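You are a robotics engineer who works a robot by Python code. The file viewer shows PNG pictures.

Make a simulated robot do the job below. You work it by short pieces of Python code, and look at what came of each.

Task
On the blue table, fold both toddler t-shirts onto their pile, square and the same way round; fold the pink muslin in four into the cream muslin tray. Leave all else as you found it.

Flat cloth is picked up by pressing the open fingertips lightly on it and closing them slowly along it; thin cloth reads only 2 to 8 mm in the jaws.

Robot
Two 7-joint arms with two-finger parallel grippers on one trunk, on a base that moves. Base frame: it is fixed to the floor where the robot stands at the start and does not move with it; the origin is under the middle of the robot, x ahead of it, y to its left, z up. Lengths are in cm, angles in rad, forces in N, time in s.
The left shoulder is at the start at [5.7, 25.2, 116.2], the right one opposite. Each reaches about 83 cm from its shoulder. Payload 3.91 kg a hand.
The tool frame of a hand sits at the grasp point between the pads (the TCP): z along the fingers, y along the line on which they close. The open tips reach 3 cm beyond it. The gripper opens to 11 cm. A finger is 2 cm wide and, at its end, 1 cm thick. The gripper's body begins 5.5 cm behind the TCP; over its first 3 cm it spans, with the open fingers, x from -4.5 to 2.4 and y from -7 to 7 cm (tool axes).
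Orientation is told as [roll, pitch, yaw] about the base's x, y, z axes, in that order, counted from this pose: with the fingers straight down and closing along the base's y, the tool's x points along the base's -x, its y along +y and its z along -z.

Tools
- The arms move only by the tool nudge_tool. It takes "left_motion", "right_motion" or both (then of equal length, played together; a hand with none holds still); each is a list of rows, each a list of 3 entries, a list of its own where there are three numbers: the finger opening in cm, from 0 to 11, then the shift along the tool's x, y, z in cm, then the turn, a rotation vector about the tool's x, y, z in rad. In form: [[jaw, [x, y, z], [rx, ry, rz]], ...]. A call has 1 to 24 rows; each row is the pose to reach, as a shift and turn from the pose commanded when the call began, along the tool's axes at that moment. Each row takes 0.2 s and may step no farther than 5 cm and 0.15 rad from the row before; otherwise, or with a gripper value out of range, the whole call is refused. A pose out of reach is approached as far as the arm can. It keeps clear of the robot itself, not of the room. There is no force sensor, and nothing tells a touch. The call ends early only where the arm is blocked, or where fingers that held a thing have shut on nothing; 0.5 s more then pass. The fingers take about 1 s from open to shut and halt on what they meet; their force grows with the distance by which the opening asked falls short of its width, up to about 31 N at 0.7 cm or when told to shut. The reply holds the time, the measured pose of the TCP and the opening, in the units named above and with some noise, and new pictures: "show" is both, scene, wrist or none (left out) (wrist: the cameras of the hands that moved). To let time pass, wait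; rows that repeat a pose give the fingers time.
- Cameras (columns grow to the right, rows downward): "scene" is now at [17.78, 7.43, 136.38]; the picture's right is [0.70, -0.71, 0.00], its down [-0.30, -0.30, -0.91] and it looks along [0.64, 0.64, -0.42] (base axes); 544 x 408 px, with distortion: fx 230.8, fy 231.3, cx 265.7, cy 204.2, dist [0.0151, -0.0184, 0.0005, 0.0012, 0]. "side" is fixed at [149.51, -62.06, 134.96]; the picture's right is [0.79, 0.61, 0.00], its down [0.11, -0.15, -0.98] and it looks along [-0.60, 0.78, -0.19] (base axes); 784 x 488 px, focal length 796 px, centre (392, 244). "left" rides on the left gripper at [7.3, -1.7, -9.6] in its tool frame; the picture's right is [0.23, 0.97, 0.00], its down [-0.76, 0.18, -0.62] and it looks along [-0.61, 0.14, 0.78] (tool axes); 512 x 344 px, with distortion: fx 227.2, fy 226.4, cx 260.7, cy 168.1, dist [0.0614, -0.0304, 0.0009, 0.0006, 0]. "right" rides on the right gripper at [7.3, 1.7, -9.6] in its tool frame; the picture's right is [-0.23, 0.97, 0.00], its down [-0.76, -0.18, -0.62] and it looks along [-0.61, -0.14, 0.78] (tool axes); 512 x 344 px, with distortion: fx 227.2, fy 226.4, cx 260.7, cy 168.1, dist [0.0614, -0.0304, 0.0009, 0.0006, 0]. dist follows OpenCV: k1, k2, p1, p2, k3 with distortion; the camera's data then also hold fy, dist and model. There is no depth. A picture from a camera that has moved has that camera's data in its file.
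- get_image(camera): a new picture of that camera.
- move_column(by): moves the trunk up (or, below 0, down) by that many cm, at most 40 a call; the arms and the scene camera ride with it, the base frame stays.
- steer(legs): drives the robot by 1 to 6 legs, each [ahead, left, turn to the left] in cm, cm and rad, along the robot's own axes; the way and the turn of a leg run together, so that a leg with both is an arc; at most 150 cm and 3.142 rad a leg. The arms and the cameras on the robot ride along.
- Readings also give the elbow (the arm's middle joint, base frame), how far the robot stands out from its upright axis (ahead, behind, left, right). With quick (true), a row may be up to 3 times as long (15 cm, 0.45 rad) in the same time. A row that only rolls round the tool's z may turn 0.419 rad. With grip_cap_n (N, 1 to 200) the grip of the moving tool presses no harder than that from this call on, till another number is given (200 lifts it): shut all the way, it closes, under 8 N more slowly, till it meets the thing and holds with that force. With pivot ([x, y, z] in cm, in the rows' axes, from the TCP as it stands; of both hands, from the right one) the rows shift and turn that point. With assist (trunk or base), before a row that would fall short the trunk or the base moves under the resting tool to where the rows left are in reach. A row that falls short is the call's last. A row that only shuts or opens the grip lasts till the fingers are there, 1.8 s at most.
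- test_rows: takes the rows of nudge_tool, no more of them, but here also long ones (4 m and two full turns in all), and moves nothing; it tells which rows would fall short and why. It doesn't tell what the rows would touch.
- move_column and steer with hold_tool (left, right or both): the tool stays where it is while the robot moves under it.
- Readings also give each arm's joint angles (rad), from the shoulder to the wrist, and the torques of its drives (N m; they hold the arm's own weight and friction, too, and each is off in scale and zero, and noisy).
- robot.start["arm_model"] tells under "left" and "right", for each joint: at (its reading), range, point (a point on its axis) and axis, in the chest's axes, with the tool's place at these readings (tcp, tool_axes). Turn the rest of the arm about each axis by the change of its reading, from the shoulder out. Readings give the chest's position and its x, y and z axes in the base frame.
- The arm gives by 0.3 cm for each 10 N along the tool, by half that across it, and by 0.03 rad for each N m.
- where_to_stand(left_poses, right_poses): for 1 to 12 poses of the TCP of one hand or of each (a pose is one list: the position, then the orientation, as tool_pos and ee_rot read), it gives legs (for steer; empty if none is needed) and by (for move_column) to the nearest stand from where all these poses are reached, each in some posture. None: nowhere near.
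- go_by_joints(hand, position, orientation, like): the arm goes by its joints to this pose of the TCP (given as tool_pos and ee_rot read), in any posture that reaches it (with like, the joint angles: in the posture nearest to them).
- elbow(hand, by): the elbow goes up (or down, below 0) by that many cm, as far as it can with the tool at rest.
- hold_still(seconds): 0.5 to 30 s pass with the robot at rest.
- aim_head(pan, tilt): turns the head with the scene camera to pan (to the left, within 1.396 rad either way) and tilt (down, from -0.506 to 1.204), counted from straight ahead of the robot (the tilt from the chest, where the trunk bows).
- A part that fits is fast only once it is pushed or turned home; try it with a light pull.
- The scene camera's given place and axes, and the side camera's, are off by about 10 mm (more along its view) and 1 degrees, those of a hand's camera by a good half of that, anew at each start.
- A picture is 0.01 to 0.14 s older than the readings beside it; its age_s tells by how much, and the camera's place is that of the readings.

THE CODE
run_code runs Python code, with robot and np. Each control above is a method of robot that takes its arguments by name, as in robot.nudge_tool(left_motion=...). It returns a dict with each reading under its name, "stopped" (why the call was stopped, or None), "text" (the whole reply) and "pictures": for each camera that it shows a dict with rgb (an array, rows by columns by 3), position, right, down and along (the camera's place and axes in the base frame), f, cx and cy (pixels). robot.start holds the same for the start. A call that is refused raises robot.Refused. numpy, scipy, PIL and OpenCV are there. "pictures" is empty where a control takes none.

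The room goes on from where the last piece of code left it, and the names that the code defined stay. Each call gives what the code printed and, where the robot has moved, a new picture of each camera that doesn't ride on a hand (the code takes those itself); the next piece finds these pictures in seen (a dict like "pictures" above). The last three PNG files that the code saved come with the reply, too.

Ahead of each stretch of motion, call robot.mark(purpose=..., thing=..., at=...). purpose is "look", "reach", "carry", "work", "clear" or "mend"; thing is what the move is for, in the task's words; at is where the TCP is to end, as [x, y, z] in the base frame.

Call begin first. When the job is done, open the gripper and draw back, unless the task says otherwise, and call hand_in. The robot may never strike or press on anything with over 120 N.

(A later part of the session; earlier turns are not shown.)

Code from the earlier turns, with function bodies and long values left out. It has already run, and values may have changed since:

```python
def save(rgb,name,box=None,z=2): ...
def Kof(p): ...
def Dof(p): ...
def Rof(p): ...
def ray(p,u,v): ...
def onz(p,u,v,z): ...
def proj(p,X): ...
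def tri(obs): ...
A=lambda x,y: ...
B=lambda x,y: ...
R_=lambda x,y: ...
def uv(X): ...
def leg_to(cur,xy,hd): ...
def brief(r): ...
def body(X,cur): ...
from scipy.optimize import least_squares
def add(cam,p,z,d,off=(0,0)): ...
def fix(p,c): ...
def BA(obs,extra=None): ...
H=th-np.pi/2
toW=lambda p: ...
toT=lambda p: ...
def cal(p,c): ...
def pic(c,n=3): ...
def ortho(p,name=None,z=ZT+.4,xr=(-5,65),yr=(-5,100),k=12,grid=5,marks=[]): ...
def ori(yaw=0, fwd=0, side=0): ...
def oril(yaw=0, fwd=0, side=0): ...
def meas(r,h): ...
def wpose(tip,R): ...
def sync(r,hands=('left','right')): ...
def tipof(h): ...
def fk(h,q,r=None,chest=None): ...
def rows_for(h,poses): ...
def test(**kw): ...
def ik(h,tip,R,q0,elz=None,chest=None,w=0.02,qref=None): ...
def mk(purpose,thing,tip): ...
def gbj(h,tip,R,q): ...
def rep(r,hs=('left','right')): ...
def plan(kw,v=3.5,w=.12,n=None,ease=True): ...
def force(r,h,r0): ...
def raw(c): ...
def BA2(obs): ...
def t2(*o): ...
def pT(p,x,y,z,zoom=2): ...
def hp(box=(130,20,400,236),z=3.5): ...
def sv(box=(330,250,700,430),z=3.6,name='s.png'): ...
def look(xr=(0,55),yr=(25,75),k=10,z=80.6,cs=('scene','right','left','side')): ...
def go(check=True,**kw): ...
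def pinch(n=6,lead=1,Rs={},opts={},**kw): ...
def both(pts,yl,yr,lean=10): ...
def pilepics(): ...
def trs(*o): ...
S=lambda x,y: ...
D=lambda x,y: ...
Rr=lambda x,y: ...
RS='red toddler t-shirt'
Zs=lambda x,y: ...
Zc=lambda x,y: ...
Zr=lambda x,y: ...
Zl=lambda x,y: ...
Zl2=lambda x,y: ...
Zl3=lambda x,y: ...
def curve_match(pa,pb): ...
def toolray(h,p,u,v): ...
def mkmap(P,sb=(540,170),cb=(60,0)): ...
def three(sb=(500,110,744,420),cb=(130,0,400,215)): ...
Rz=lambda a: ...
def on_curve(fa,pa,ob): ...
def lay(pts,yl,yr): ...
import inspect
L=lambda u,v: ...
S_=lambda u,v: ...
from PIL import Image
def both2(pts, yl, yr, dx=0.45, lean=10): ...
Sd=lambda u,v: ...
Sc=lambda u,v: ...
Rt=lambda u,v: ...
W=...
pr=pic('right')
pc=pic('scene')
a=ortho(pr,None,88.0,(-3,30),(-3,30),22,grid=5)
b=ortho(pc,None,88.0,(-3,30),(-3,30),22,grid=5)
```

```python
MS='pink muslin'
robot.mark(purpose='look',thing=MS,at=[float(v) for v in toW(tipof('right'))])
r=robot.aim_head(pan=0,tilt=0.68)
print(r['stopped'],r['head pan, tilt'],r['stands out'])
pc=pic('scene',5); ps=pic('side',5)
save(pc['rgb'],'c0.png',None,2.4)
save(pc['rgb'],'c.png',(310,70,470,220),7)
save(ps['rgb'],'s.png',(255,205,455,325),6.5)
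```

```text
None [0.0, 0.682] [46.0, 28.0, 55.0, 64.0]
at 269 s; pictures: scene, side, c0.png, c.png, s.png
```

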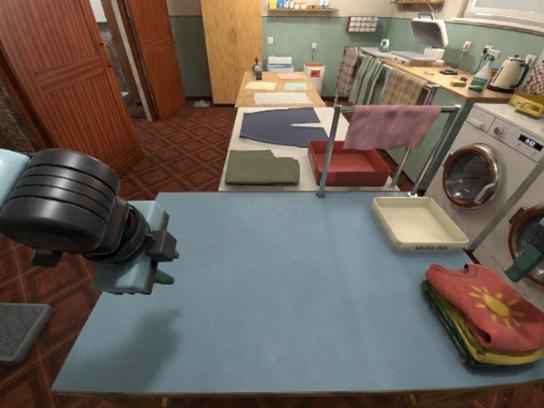

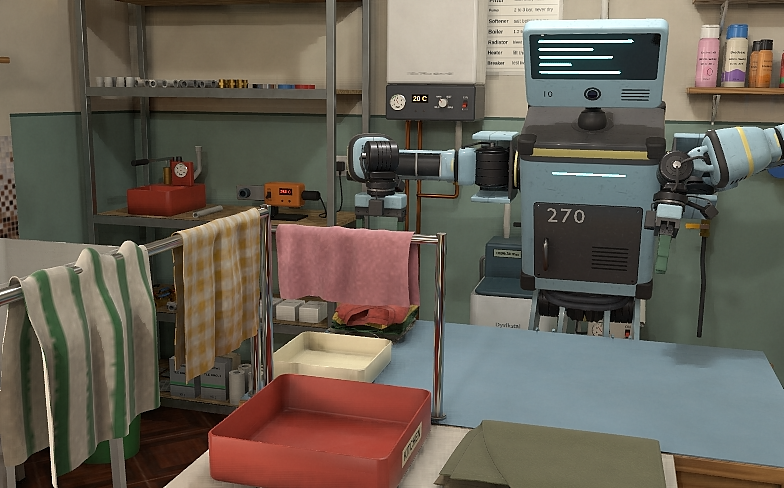

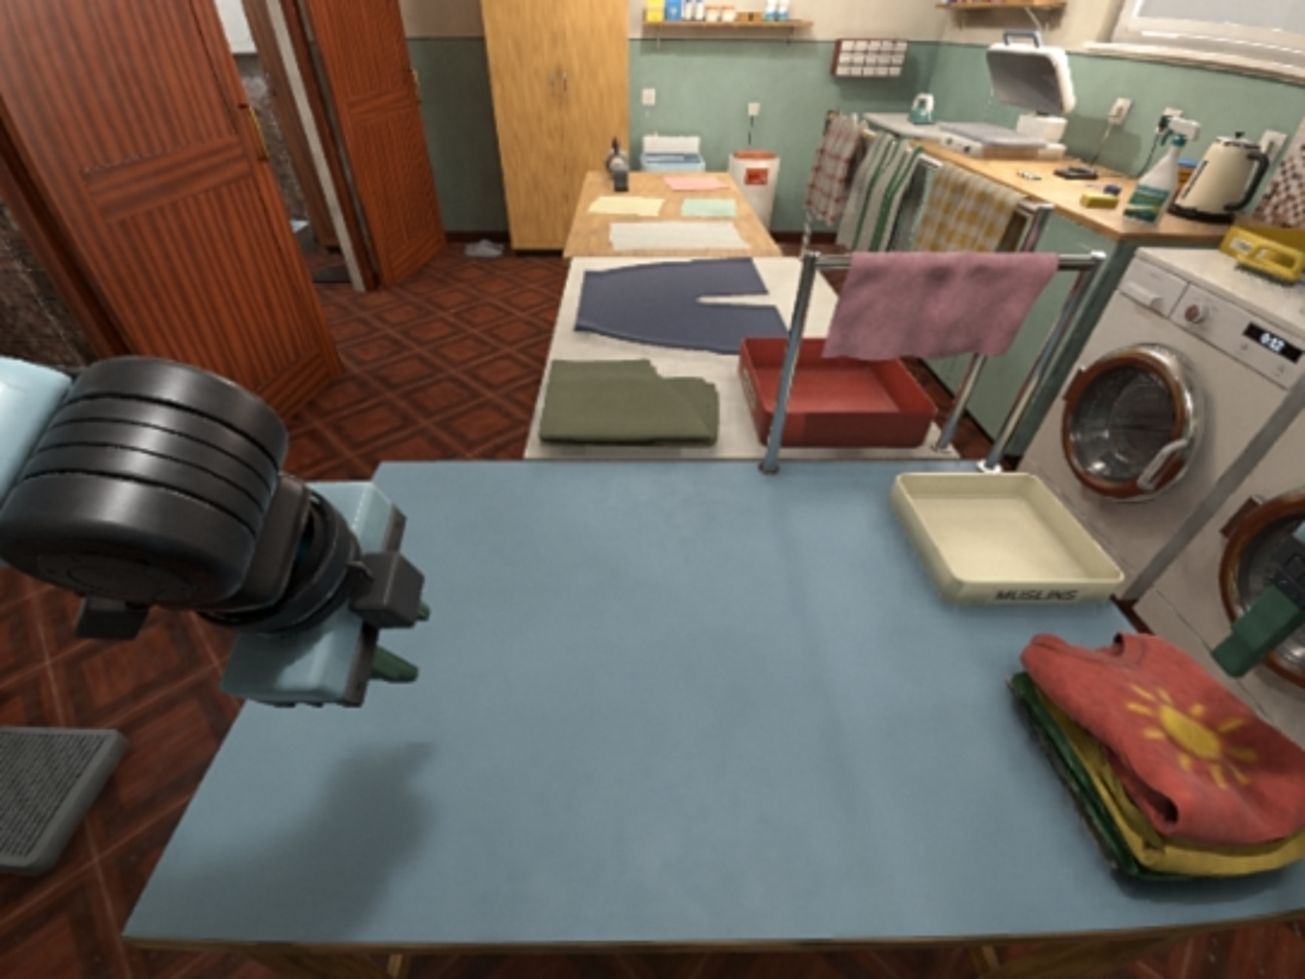

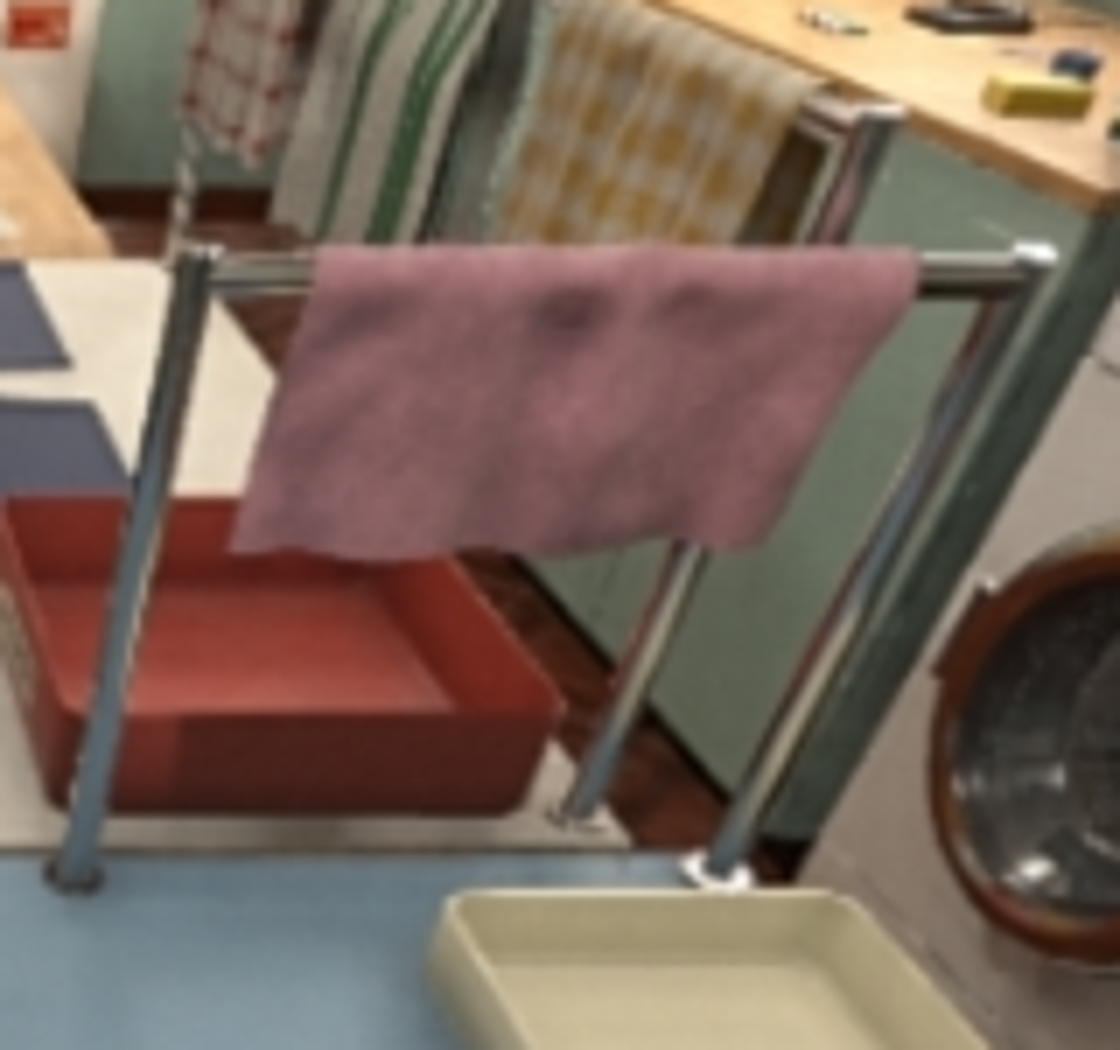

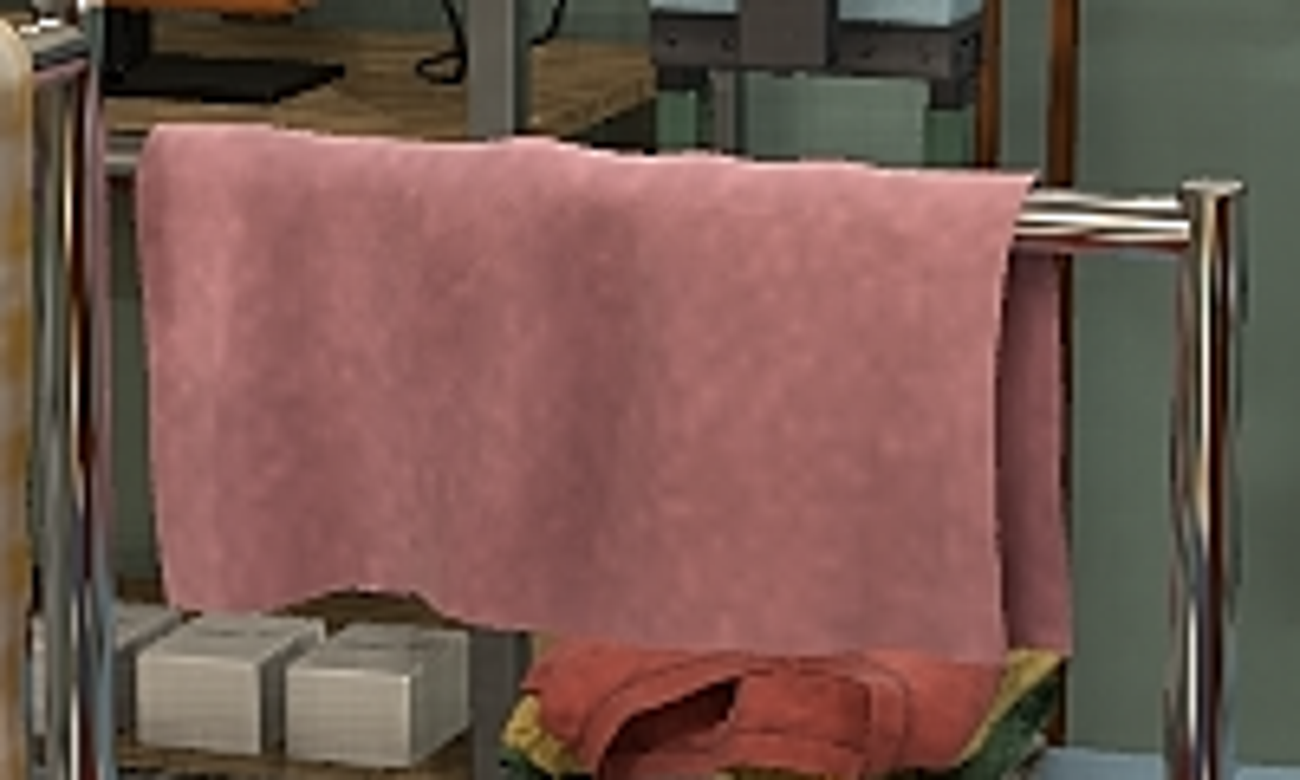

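```python
Sd=lambda u,v:(ps,255+u/6.5,205+v/6.5)
Sc=lambda u,v:(pc,310+u/7,70+v/7)
print('cams',toT(pc['position']),toT(ps['position']))
for nm,a,b in [('post L top',(1213,186),(198,250)),('near-bottom L',(1070,656),(228,550)),('top L',(1033,176),(318,247)),('top R',(165,125),(915,250)),('rail L end',(1185,224),(215,272)),('rail at cloth L',(1018,220),(312,273))]:
    print(nm,trs(Sd(*a),Sc(*b)))
def onx(o,X):
    p,u,v=o; c=toT(p['position']); d=toT(np.array(p['position'])+ray(p,u,v))-c
    return np.round(c+d*(X-c[0])/d[0],2)
for X in (56,57.5,59):
    print(X,'near bottom L',onx(Sc(228,550),X),'near bottom R',onx(Sc(762,545),X),'far bottom L',onx(Sd(1005,662),X),'far bottom R',onx(Sd(172,608),X))
print('rail dia',onx(Sd(1100,193),57.5),onx(Sd(1100,250),57.5))
print('post R top',onx(Sc(1035,250),57.5),'post L',onx(Sc(198,250),57.5), 'topR', onx(Sc(918,252),57.5),'topL',onx(Sc(318,247),57.5))
```

```text
cams [-10.241  57.693 132.286] [183.249  63.136 134.618]
post L top (array([ 57.3,  36.3, 111.7]), [0.1, 0.1])
near-bottom L (array([56.5, 32.7, 99. ]), [0.0, 0.0])
top L (array([ 57.2,  31.6, 111.7]), [0.0, 0.0])
top R (array([ 57. ,   7.6, 111.7]), [0.0, 0.0])
rail L end (array([ 57.2,  35.6, 110.8]), [0.0, 0.0])
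rail at cloth L (array([ 57.8,  31.4, 110.6]), [0.1, 0.1])
56 near bottom L [[ 56.   123.93 198.53]
 [-10.94  57.5  132.07]] near bottom R [[ 56.   123.93 198.53]
 [-10.86  57.36 132.1 ]] far bottom L [[ 56.   -64.11   7.37]
 [184.3   63.4  134.87]] far bottom R [[ 56.   -64.11   7.37]
 [184.25  63.57 134.86]]
57.5 near bottom L [[ 57.5  125.43 200.03]
 [-10.95  57.49 132.07]] near bottom R [[ 57.5  125.43 200.03]
 [-10.87  57.35 132.1 ]] far bottom L [[ 57.5  -62.61   8.87]
 [184.29  63.4  134.87]] far bottom R [[ 57.5  -62.61   8.87]
 [184.23  63.57 134.86]]
59 near bottom L [[ 59.   126.93 201.53]
 [-10.97  57.49 132.06]] near bottom R [[ 59.   126.93 201.53]
 [-10.88  57.34 132.09]] far bottom L [[ 59.   -61.11  10.37]
 [184.28  63.4  134.86]] far bottom R [[ 59.   -61.11  10.37]
 [184.22  63.56 134.85]]
rail dia [[ 57.5  -62.61   8.87]
 [184.32  63.39 134.78]] [[ 57.5  -62.61   8.87]
 [184.31  63.39 134.79]]
post R top [[ 57.5  125.43 200.03]
 [-10.87  57.31 132.17]] post L [[ 57.5  125.43 200.03]
 [-11.01  57.51 132.14]] topR [[ 57.5  125.43 200.03]
 [-10.9   57.33 132.16]] topL [[ 57.5  125.43 200.03]
 [-11.    57.48 132.15]]
at 269 s; pictures: none, as the robot has not moved
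```

```python
def onx(o,X,ax=0):
    p,u,v=o; c0,d0=ray(p,u,v); c=toT(c0); d=toT(c0+d0)-c
    return np.round(c+d*(X-c[ax])/d[ax],2)
for X in (56,57.2,58.4):
    print(X,'near bottom L',onx(Sc(228,550),X),'near bottom R',onx(Sc(762,545),X),'far bottom L',onx(Sd(1005,662),X),'far bottom R',onx(Sd(172,608),X))
print('rail dia',onx(Sd(1100,193),57.3),onx(Sd(1100,250),57.3))
print('post R top',onx(Sc(1035,250),57.3),'post L',onx(Sc(198,250),57.3), 'topR', onx(Sc(918,252),57.3),'topL',onx(Sc(318,247),57.3))
print('near mid bottom',onx(Sc(390,562),56),onx(Sc(670,538),56.5))
print('far mid',onx(Sd(370,588),58),onx(Sd(700,648),58.4))
print('left edge far',[onx(Sd(u,v),58.3) for u,v in [(1015,230),(997,320),(993,450),(1005,660)]])
print('left edge near',[onx(Sd(u,v),56.3) for u,v in [(1060,260),(1060,450),(1070,655)]])
print('right edge far',[onx(Sd(u,v),58.3) for u,v in [(140,180),(148,350),(160,520),(172,608)]])
# tray
for nm,u,v in [('far L',902,476),('far R',1032,476),('near L',957,584),('near R',1125,582)]:
    print(nm,onx((pc,u/2.4,v/2.4),84.7,2))
```

```text
56 near bottom L [56.   32.84 99.18] near bottom R [56.    9.02 99.33] far bottom L [56.   30.75 98.53] far bottom R [56.    7.13 98.08]
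57.2 near bottom L [57.2  32.39 98.58] near bottom R [57.2   8.14 98.73] far bottom L [57.2  31.05 98.87] far bottom R [57.2   7.66 98.42]
58.4 near bottom L [58.4  31.94 97.98] near bottom R [58.4   7.26 98.13] far bottom L [58.4  31.36 99.21] far bottom R [58.4   8.19 98.77]
rail dia [ 57.3   33.39 111.41] [ 57.3   33.42 109.94]
post R top [ 57.3    2.39 111.68] post L [ 57.3   36.43 111.63] topR [ 57.3    7.18 111.56] topL [ 57.3   31.62 111.73]
near mid bottom [56.   25.44 98.56] [56.5  12.95 99.43]
far mid [58.   13.74 99.67] [58.4  23.12 98.9 ]
left edge far [array([ 58.3 ,  31.43, 110.51]), array([ 58.3 ,  30.99, 108.16]), array([ 58.3 ,  30.94, 104.76]), array([58.3 , 31.33, 99.24])]
left edge near [array([ 56.3 ,  32.13, 109.41]), array([ 56.3 ,  32.21, 104.41]), array([56.3 , 32.57, 98.95])]
right edge far [array([ 58.3 ,   7.43, 110.42]), array([ 58.3 ,   7.57, 105.81]), array([ 58.3 ,   7.84, 101.16]), array([58.3 ,  8.14, 98.74])]
far L [49.19 20.53 84.7 ]
far R [49.06  2.66 84.7 ]
near L [30.   21.67 84.7 ]
near R [30.11  2.7  84.7 ]
at 269 s; pictures: none, as the robot has not moved
```

```python
pr=pic('right')
print('foot',onx((pr,150/2.5,232/2.5),0,2),'washer base',onx((pr,178/2.5,287/2.5),0,2),onx((pr,345/2.5,497/2.5),0,2))
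print('leg R top',onx((pc,1185/2.4,936/2.4),77,2),onx((pc,1090/2.4,940/2.4),77,2))
bx=r['robot x, y, heading']; print(bx, toT([bx[0],bx[1],0]))
def TP(tip,R):
    p,Rw=wpose(tip,R); return p,Rw
print(wpose((57.3,29.7,110),oril(-90,0,35)))
print(r['left_tool_pos'],r['left_ee_rot'])
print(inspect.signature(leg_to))
```

```text
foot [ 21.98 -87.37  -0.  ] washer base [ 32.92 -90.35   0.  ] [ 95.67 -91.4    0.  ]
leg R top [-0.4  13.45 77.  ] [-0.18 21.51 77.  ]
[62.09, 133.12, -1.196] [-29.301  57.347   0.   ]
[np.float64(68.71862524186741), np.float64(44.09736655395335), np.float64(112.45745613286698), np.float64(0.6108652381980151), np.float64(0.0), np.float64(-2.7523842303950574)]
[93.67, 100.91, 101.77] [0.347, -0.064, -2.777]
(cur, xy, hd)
at 269 s; pictures: none, as the robot has not moved
```

```python
Lw=[((26,71,109),oril(-90,2,28),3.6),((38.5,66.2,118),oril(-90,0,35),4.0)]
Rw=[((24,27,109),oril(48,0,-16),6),((38.5,45.2,118),oril(90,0,-35),4.0)]
go(left=Lw,right=Rw,dry=True)
cur=r['robot x, y, heading']
tgt=toW((-20.3,21,0))
print(leg_to(cur,tgt[:2],H))
lp=[list(map(float,wpose((58.1,29.9,109.6),oril(-90,0,35))))]; rp=[list(map(float,wpose((58.1,9.3,109.6),oril(90,0,-35))))]
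w=robot.where_to_stand(left_poses=lp,right_poses=rp); print(w['text'])
```

```text
16 rows: every row is in reach
[9.262372340622777, -36.281830153548455, 0.01441209639983887]
legs: [[30.0, -15.0, 0.0], [0.0, 0.0, -0.262]]
by: 0.0
at 269 s; pictures: scene, side
```

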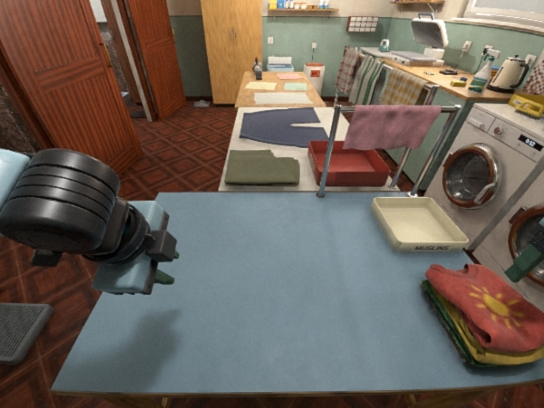

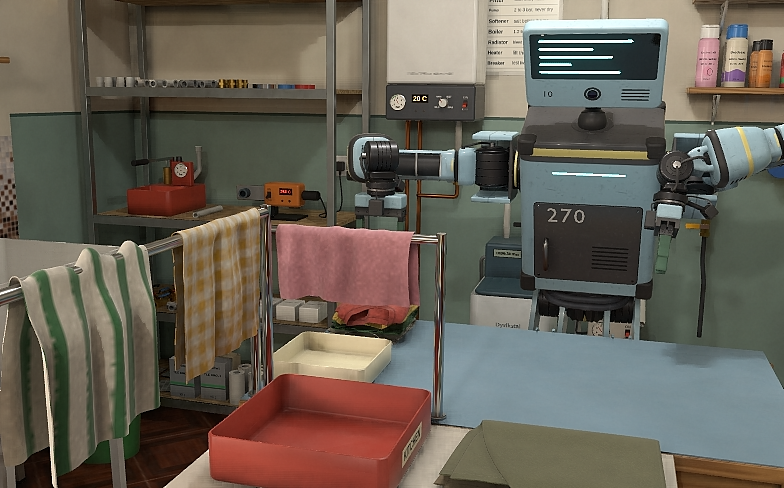

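```python
for ex in (0,1,2,3):
    try:
        go(left=Lw+[((49.1+ex,66.2,109.6),oril(-90,0,35),4)],right=Rw+[((49.1+ex,45.6,109.6),oril(90,0,-35),4)],dry=True)
    except Exception as e: print(ex,e)
```

```text
20 rows: every row is in reach
20 rows: every row is in reach
20 rows: left hand would fall short: row 20 (row 20: the arm is stretched; short by 1.2 cm and 0.0 rad; no clear posture reaches the last pose from here; it does with the base 10.0 cm ahead and 0.0 to the left; it does with the tool turned by [-0.489, -0.192, 0.0] rad about the base axes; with assist the robot looks for a place from which the rows are in reach)
right hand would fall short: row 20 (row 20: the arm is stretched; short by 1.3 cm and 0.0 rad; no clear posture reaches the last pose from here; it does with the base 10.0 cm ahead and 0.0 to the left; it does with the tool turned by [-0.489, -0.192, 0.0] rad about the base axes; with assist the robot looks for a place from which the rows are in reach)
21 rows: left hand would fall short: row 20, 21 (row 20: the arm is stretched; short by 0.6 cm and 0.0 rad; no clear posture reaches the last pose from here; it does with the base 10.0 cm ahead and 0.0 to the left; it does with the tool turned by [-0.489, -0.192, 0.0] rad about the base axes; with assist the robot looks for a place from which the rows are in reach)
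right hand would fall short: row 20, 21 (row 20: the arm is stretched; short by 0.7 cm and 0.0 rad; no clear posture reaches the last pose from here; it does with the base 10.0 cm ahead and 0.0 to the left; it does with the tool turned by [-0.489, -0.192, 0.0] rad about the base axes; with assist the robot looks for a place from which the rows are in reach)
at 269 s; pictures: scene, side
```

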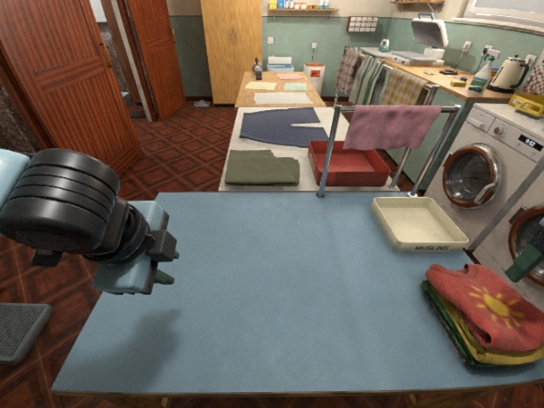

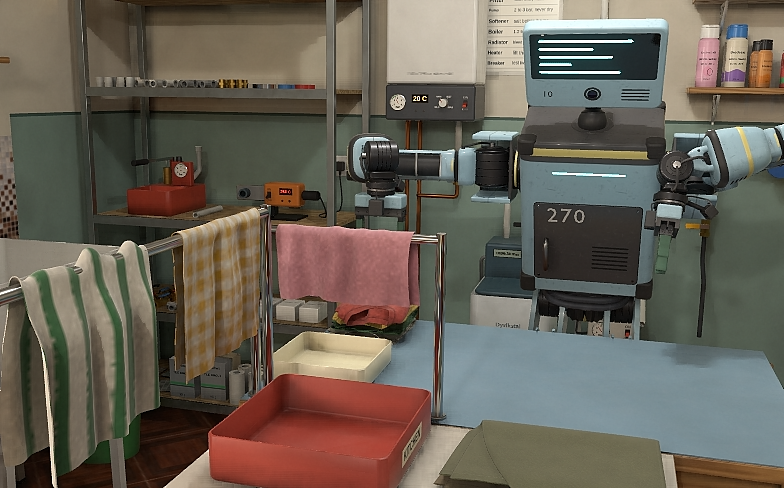

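```python
mk('reach',MS,(58,29.9,109.6))
Lw=[((26,71,109),oril(-90,2,29),3.6),((37.5,65.7,118),oril(-90,0,38),4.0)]
Rw=[((24,27,109),oril(48,0,-17),6),((37.5,44.8,118),oril(90,0,-38),4.0)]
r=go(left=Lw,right=Rw,quiet=True)
leg=leg_to(r['robot x, y, heading'],toW((-19.6,21.3,0))[:2],H)
r=robot.steer(legs=[[float(v) for v in leg]]); sync(r); rep(r)
bx=r['robot x, y, heading']; print(toT([bx[0],bx[1],0]),bx[2]-H)
pl=pic('left'); pr=pic('right')
Image.fromarray(np.hstack([pl['rgb'],pr['rgb']]).astype(np.uint8)).resize((1843,619),Image.LANCZOS).save('h.png')
```

```text
left tip [ 46.01  32.68 118.02] err [0. 0. 0.] rot [0. 0. 0.] jaw 4.03 q [ 2.57  0.32 -1.87  1.35  1.55 -1.23 -0.51] elb [ 13.  56. 133.]
right tip [ 46.29  11.73 117.98] err [0. 0. 0.] rot [0. 0. 0.] jaw 4.17 q [ 2.29  0.4  -1.44  1.37  1.25 -1.48 -0.61] elb [ 15. -12. 126.]
t 280.1 stopped stopped in leg 1: the robot was blocked (the scanner: something stands in the base's way); the commanded pose is now the measured one ["stopped in leg 1: the robot was blocked (the scanner: something stands in the base's way); the commanded pose is now the measured one"]
[-21.069  24.      0.   ] -0.002412096399838859
at 280 s; pictures: scene, side, h.png
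```

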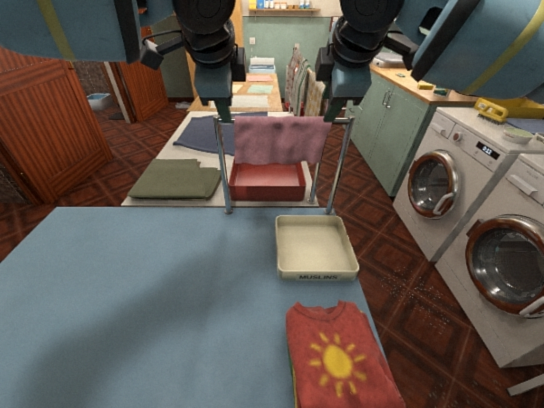

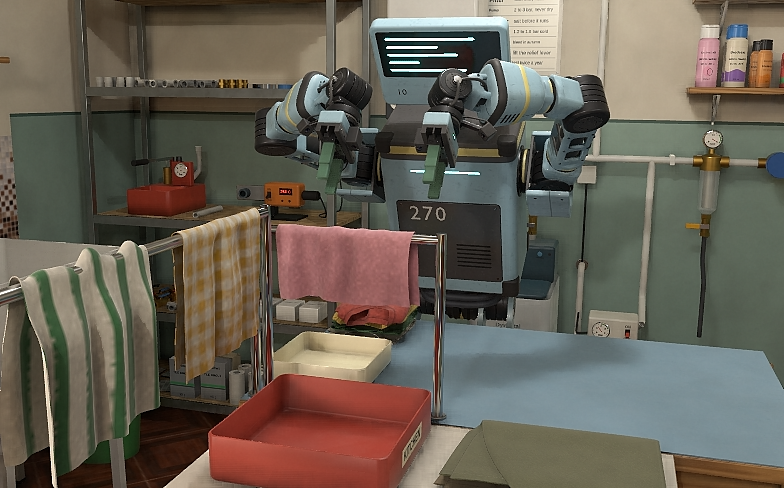

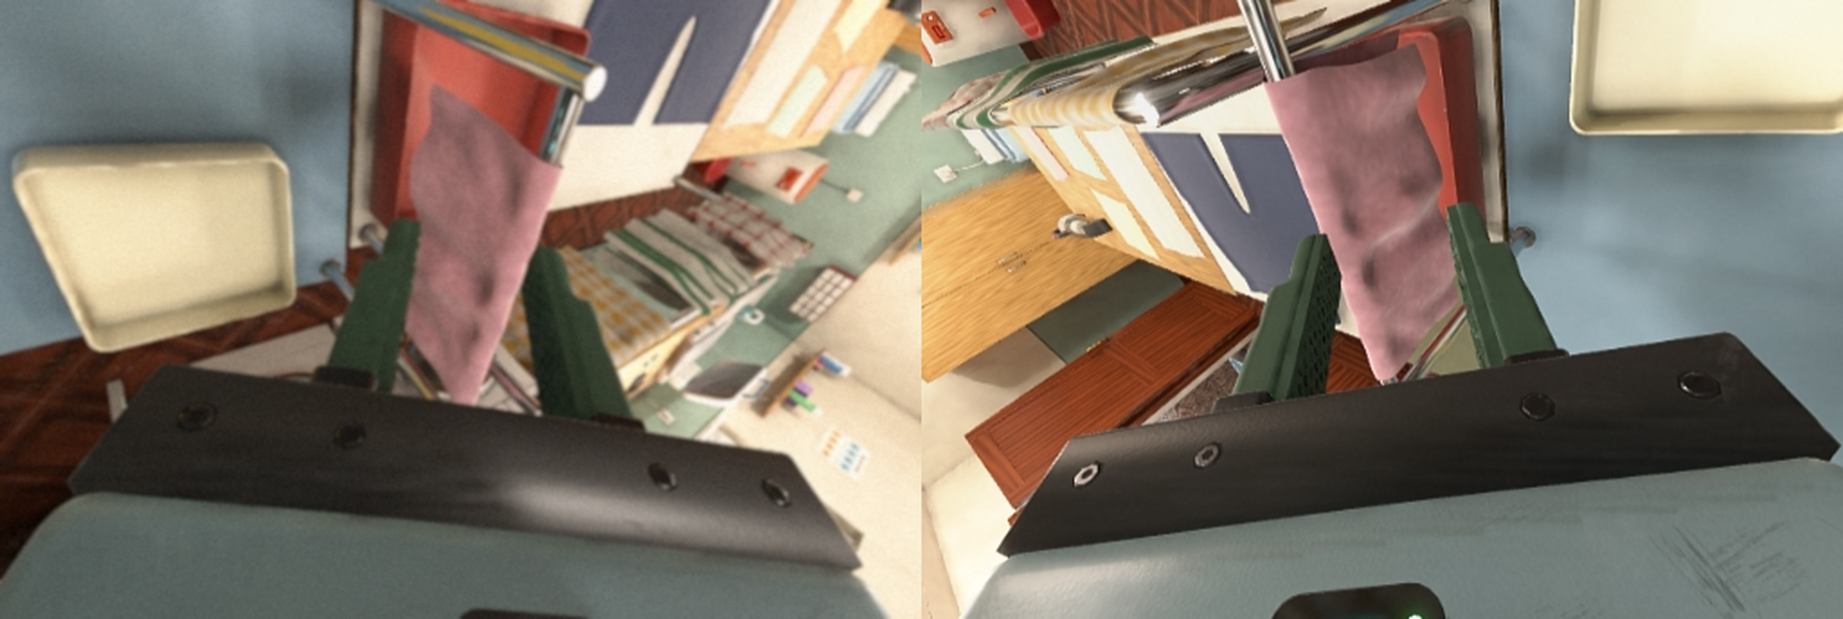

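```python
def railpose(th,k,off,y,ax=(57.3,110.7)):
    # k: tip depth past the rail axis along the fingers; off: shift along closing axis (+ = far/up)
    t=np.radians(th); d=np.array([np.sin(t),-np.cos(t)]); c=np.array([np.cos(t),np.sin(t)])
    p=np.array(ax)+k*d+off*c
    return (p[0],y,p[1])
for th in (38,42,46):
  for k in (1.8,3):
    try:
        go(left=[(railpose(th,k,0,29.9),oril(-90,0,th),4)],right=[(railpose(th,k,0,9.3),oril(90,0,-th),4)],dry=True)
    except Exception as e: print(th,k,str(e)[:150])
pl=pic('left',5); pr=pic('right',5); pc=pic('scene',5); ps=pic('side',5)
save(pl['rgb'],'l.png',(200,10,380,240),4.5); save(pr['rgb'],'r.png',(130,0,320,230),4.5); save(pc['rgb'],'c.png',(200,95,370,225),7)
```

```text
6 rows: every row is in reach
6 rows: every row is in reach
6 rows: every row is in reach
6 rows: every row is in reach
6 rows: every row is in reach
6 rows: every row is in reach
at 280 s; pictures: scene, side, l.png, r.png, c.png
```

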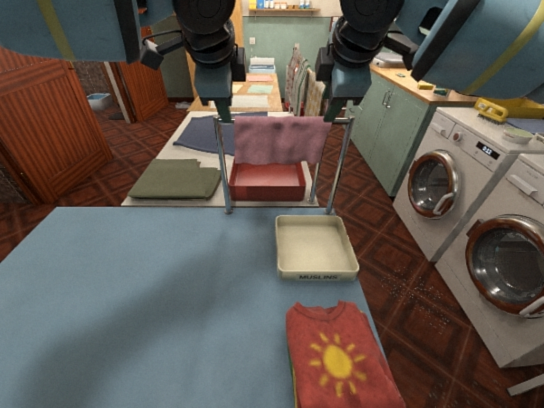

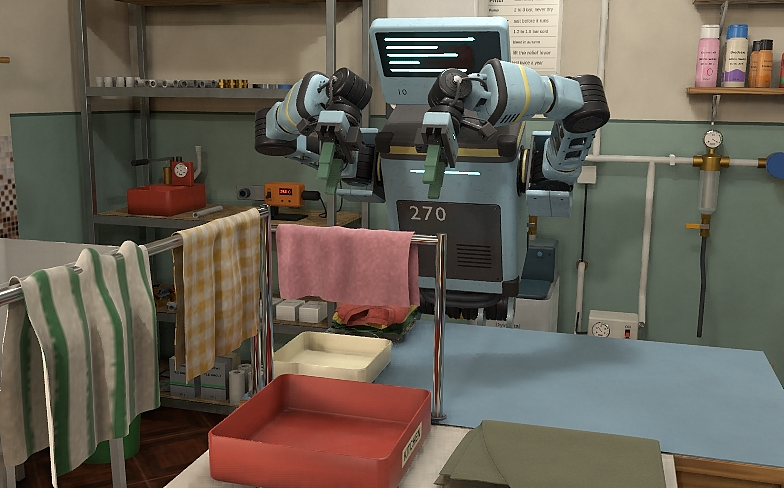

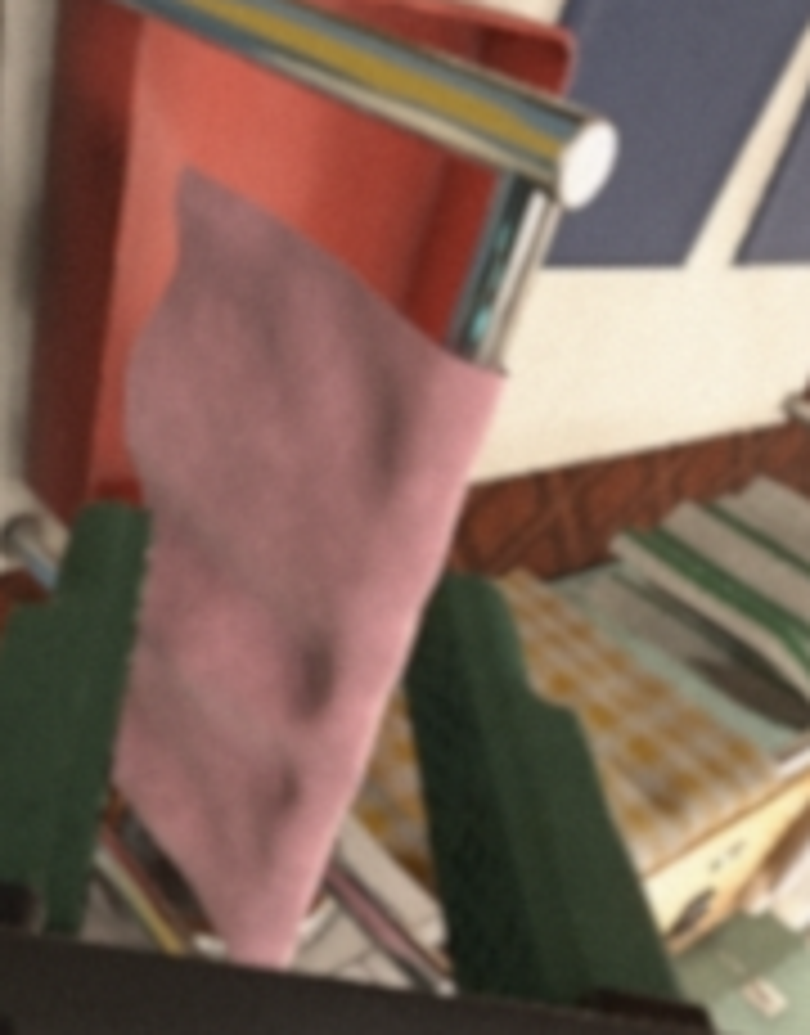

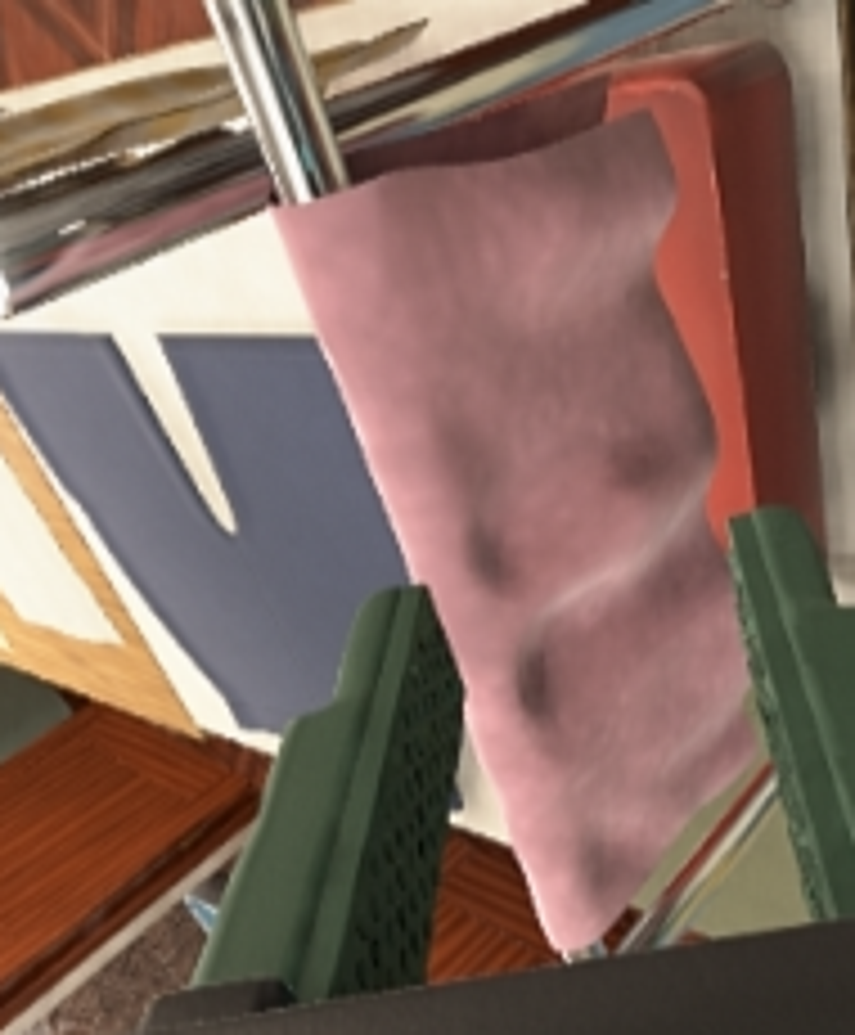

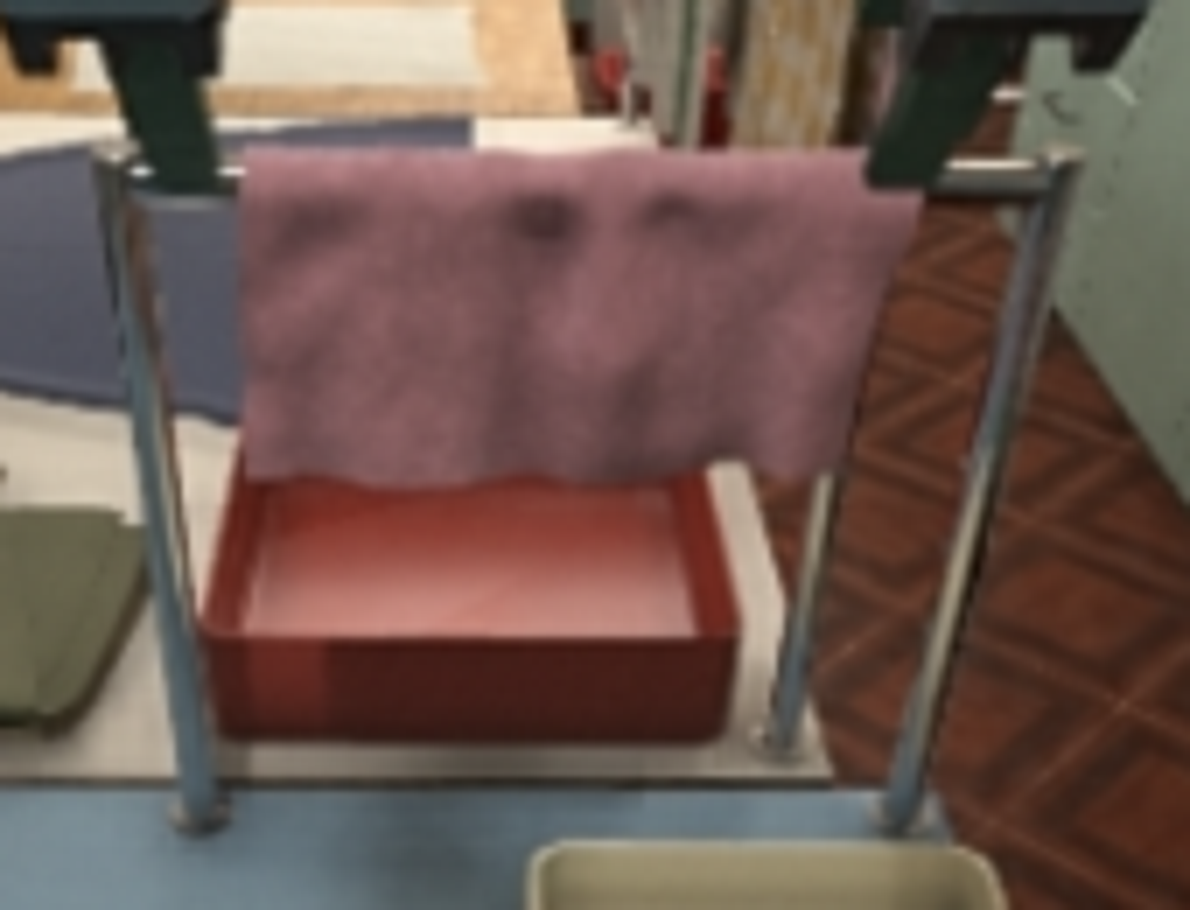

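```python
PL0,PR0=pl,pr
TH=38
RL,RR=oril(-90,0,TH),oril(90,0,-TH)
mk('reach',MS,railpose(TH,1.5,0,29.9))
r=go(left=[(railpose(TH,-3.0,0,29.9),RL,4.4)],right=[(railpose(TH,-3.0,0,9.4),RR,4.4)],n=[5])
pl=pic('left',5); pr=pic('right',5); PL1,PR1=pl,pr
save(pl['rgb'],'l.png',(160,0,380,230),4.5); save(pr['rgb'],'r.png',(140,0,360,230),4.5)
```

```text
left tip [ 55.45  29.91 113.06] err [-0.01  0.01 -0.  ] rot [ 0.    -0.002  0.003] jaw 4.34 q [ 2.34  0.04 -1.84  0.76  1.54 -1.15 -0.8 ] elb [ 17.  47. 127.]
right tip [ 55.49   9.43 113.13] err [0.04 0.03 0.07] rot [-0.    -0.002 -0.   ] jaw 4.45 q [ 2.18  0.26 -1.44  0.93  1.2  -1.3  -0.87] elb [ 17.  -7. 123.]
t 281.5 stopped None ["left joints allow a turn about the tool's z of: [2.094, -3.84]", "right joints allow a turn about the tool's z of: [4.014, -2.094]"]
at 281 s; pictures: scene, side, l.png, r.png
```

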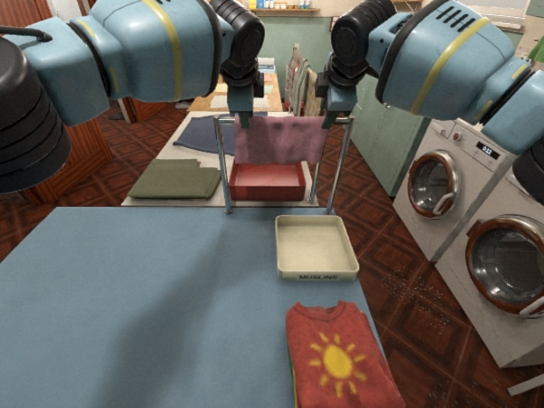

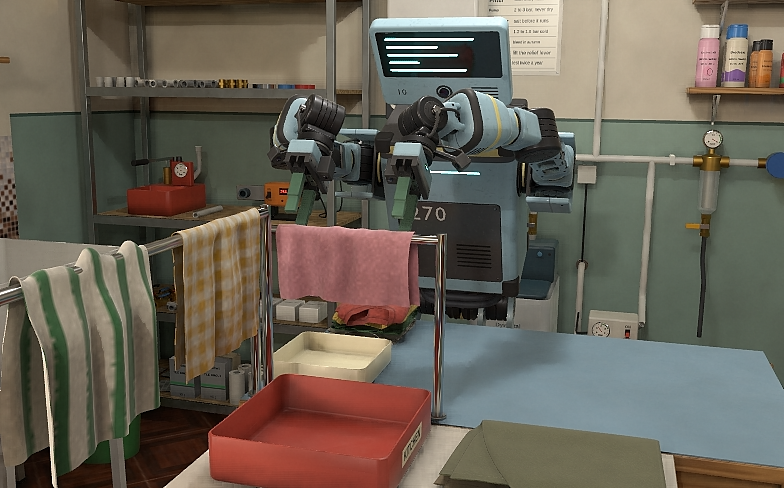

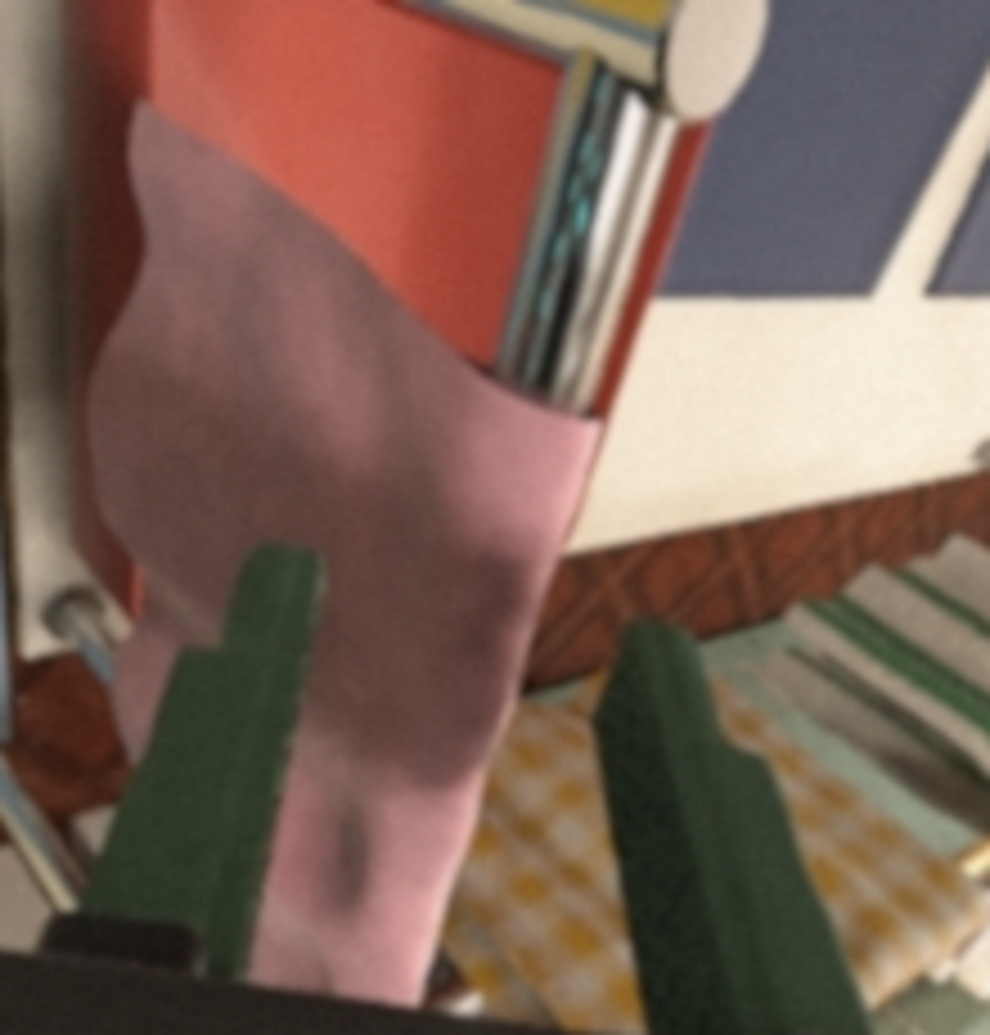

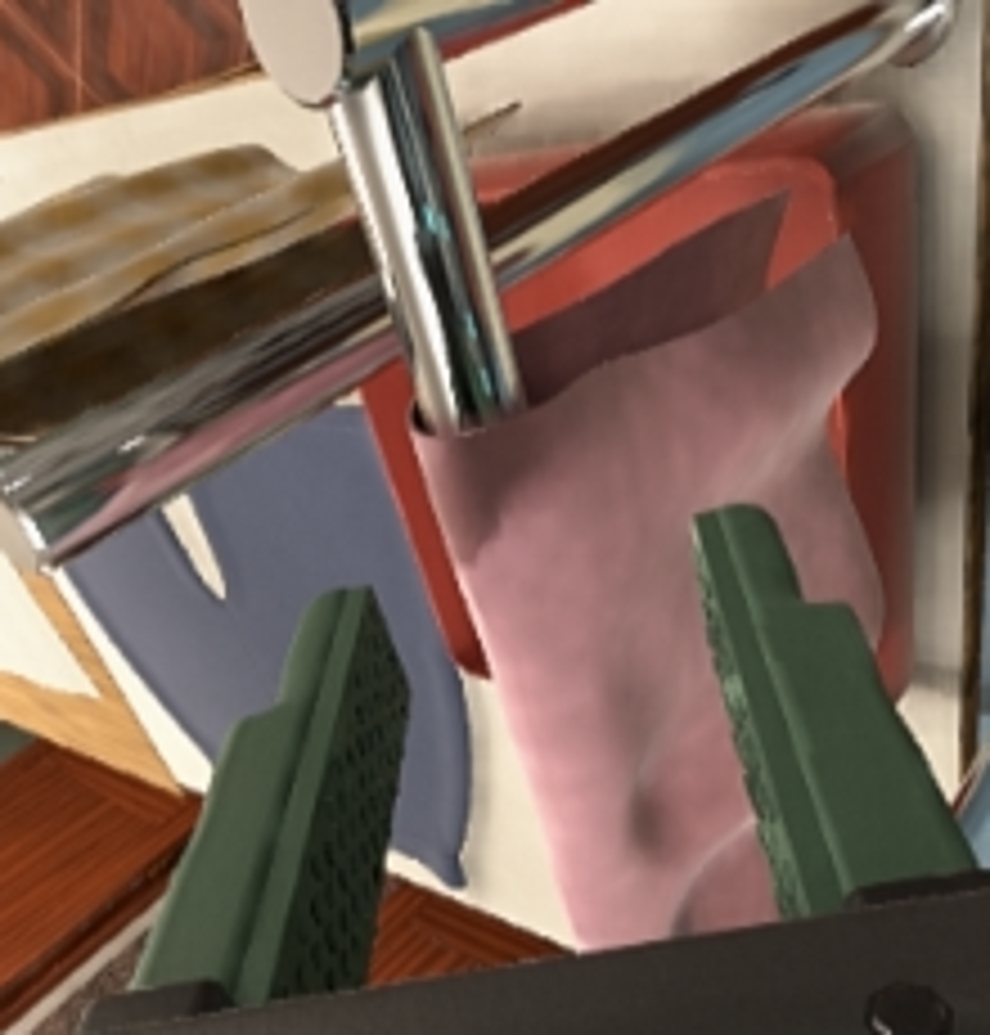

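```python
def rT(p,u,v):
    c0,d0=ray(p,u,v); c=toT(c0); return c,toT(c0+d0)-c
def fitrail(obs,r0=None):
    Rr_=[(rT(p,u,v),s) for p,u,v,s in obs]
    def f(x):
        out=[]
        for (c,d),s in Rr_:
            d2=d[[0,2]]/np.linalg.norm(d[[0,2]]); n=np.array([-d2[1],d2[0]])  # n: toward far/up side
            out.append((c[[0,2]]-x[:2])@n - s*(x[2] if r0 is None else r0))
        return out
    s=least_squares(f,[57.3,110.7,0.75]); return np.round(s.x,2),np.round(s.fun,2)
a0=lambda u,v,s:(PL0,200+u/4.5,10+v/4.5,s); a1=lambda u,v,s:(PL1,160+u/4.5,v/4.5,s)
b0=lambda u,v,s:(PR0,130+u/4.5,v/4.5,s); b1=lambda u,v,s:(PR1,140+u/4.5,v/4.5,s)
OL=[a0(500,180,-1),a0(447,340,-1),a0(560,210,1),a0(500,365,1),a1(562,70,-1),a1(494,365,-1),a1(680,130,1),a1(589,410,1)]
OR=[b0(205,5,1),b0(277,200,1),b0(291,5,-1),b0(349,180,-1),b1(330,115,1),b1(416,400,1),b1(437,45,-1),b1(525,400,-1)]
for O in (OL,OR): print(fitrail(O),fitrail(O,0.75),fitrail(O,0.8))
print('cloth edge L',trs(a0(506,375,0)[:3],a1(603,420,0)[:3]),'R',trs(b0(272,207,0)[:3],b1(411,428,0)[:3]))
print('near bottom L',trs(a0(186,163,0)[:3],a1(141,99,0)[:3]),'R',trs(b0(650,110,0)[:3],b1(848,232,0)[:3]))
print('far bottom R',trs(b0(606,88,0)[:3],b1(788,190,0)[:3]))
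# finger corners as seen, in T, for a check of the camera's mounting
for h,P,pts in (('left',PL1,[(160+322/4.5,552/4.5),(160+637/4.5,620/4.5)]),('right',PR1,[(140+368/4.5,588/4.5),(140+695/4.5,515/4.5)])):
    for u,v in pts: print(h,toolray(h,P,u,v))
```

```text
(array([ 58.29, 110.47,   0.8 ]), array([ 0.02,  0.05, -0.05, -0.07, -0.08,  0.  ,  0.07,  0.05])) (array([ 57.93, 110.78,   0.75]), array([-0.04, -0.01, -0.03, -0.06, -0.08, -0.  ,  0.12,  0.11])) (array([ 58.27, 110.49,   0.75]), array([ 0.02,  0.05, -0.05, -0.07, -0.08,  0.  ,  0.07,  0.06]))
(array([ 57.8 , 111.16,   0.79]), array([-0.01,  0.01,  0.  , -0.01, -0.02,  0.01,  0.02, -0.02])) (array([ 57.53, 111.39,   0.75]), array([ 0.01,  0.02, -0.05, -0.06,  0.03,  0.06,  0.01, -0.02])) (array([ 57.84, 111.12,   0.75]), array([-0.01,  0.01,  0.01,  0.  , -0.02,  0.  ,  0.02, -0.01]))
cloth edge L (array([ 60.5,  31.7, 110.1]), [0.0, 0.0]) R (array([ 58.7,   7.5, 111.7]), [0.0, 0.0])
near bottom L (array([56.7, 33.5, 99.2]), [0.0, 0.0]) R (array([57.2,  8.6, 99.2]), [0.1, 0.1])
far bottom R (array([58.9,  7.9, 98.8]), [0.2, 0.2])
left (array([ 7.798, -1.807, -9.766]), array([-0.476, -0.028,  0.879]))
left (array([ 7.798, -1.807, -9.766]), array([-0.46 ,  0.276,  0.844]))
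right (array([ 7.242,  1.411, -9.885]), array([-0.426, -0.253,  0.869]))
right (array([ 7.242,  1.411, -9.885]), array([-0.438,  0.062,  0.897]))
at 281 s; pictures: none, as the robot has not moved
```

```python
t=np.radians(TH); dv=np.array([np.sin(t),-np.cos(t)]); cv=np.array([np.cos(t),np.sin(t)])
AXL=np.array([57.3,110.7])+0.45*dv+0.5*cv; AXR=np.array([57.3,110.7])-0.15*dv+0.63*cv
YL,YR=29.7,9.5
def rail2(pts):
    return dict(left=[(railpose(TH,k,o,YL,AXL),RL,j) for k,o,j in pts],right=[(railpose(TH,k,o,YR,AXR),RR,j) for k,o,j in pts])
r=go(n=[4],**rail2([(1.3,-0.6,4.2)]))
hp((150,20,380,215),4); sv((270,190,450,280),7)
```

```text
left tip [ 58.25  29.77 109.27] err [-0.05  0.07  0.01] rot [ 0.    -0.002  0.003] jaw 4.34 q [ 2.22 -0.08 -1.81  0.48  1.53 -1.1  -0.94] elb [ 17.  43. 123.]
right tip [ 58.04   9.56 109.82] err [0.01 0.06 0.01] rot [-0.    -0.002 -0.003] jaw 4.17 q [ 2.13  0.18 -1.44  0.76  1.18 -1.22 -0.95] elb [ 18.  -5. 121.]
t 282.7 stopped None ["left joints allow a turn about the tool's z of: [1.92, -3.84]", "right joints allow a turn about the tool's z of: [4.014, -2.094]"]
at 283 s; pictures: scene, side, h.png, s.png
```

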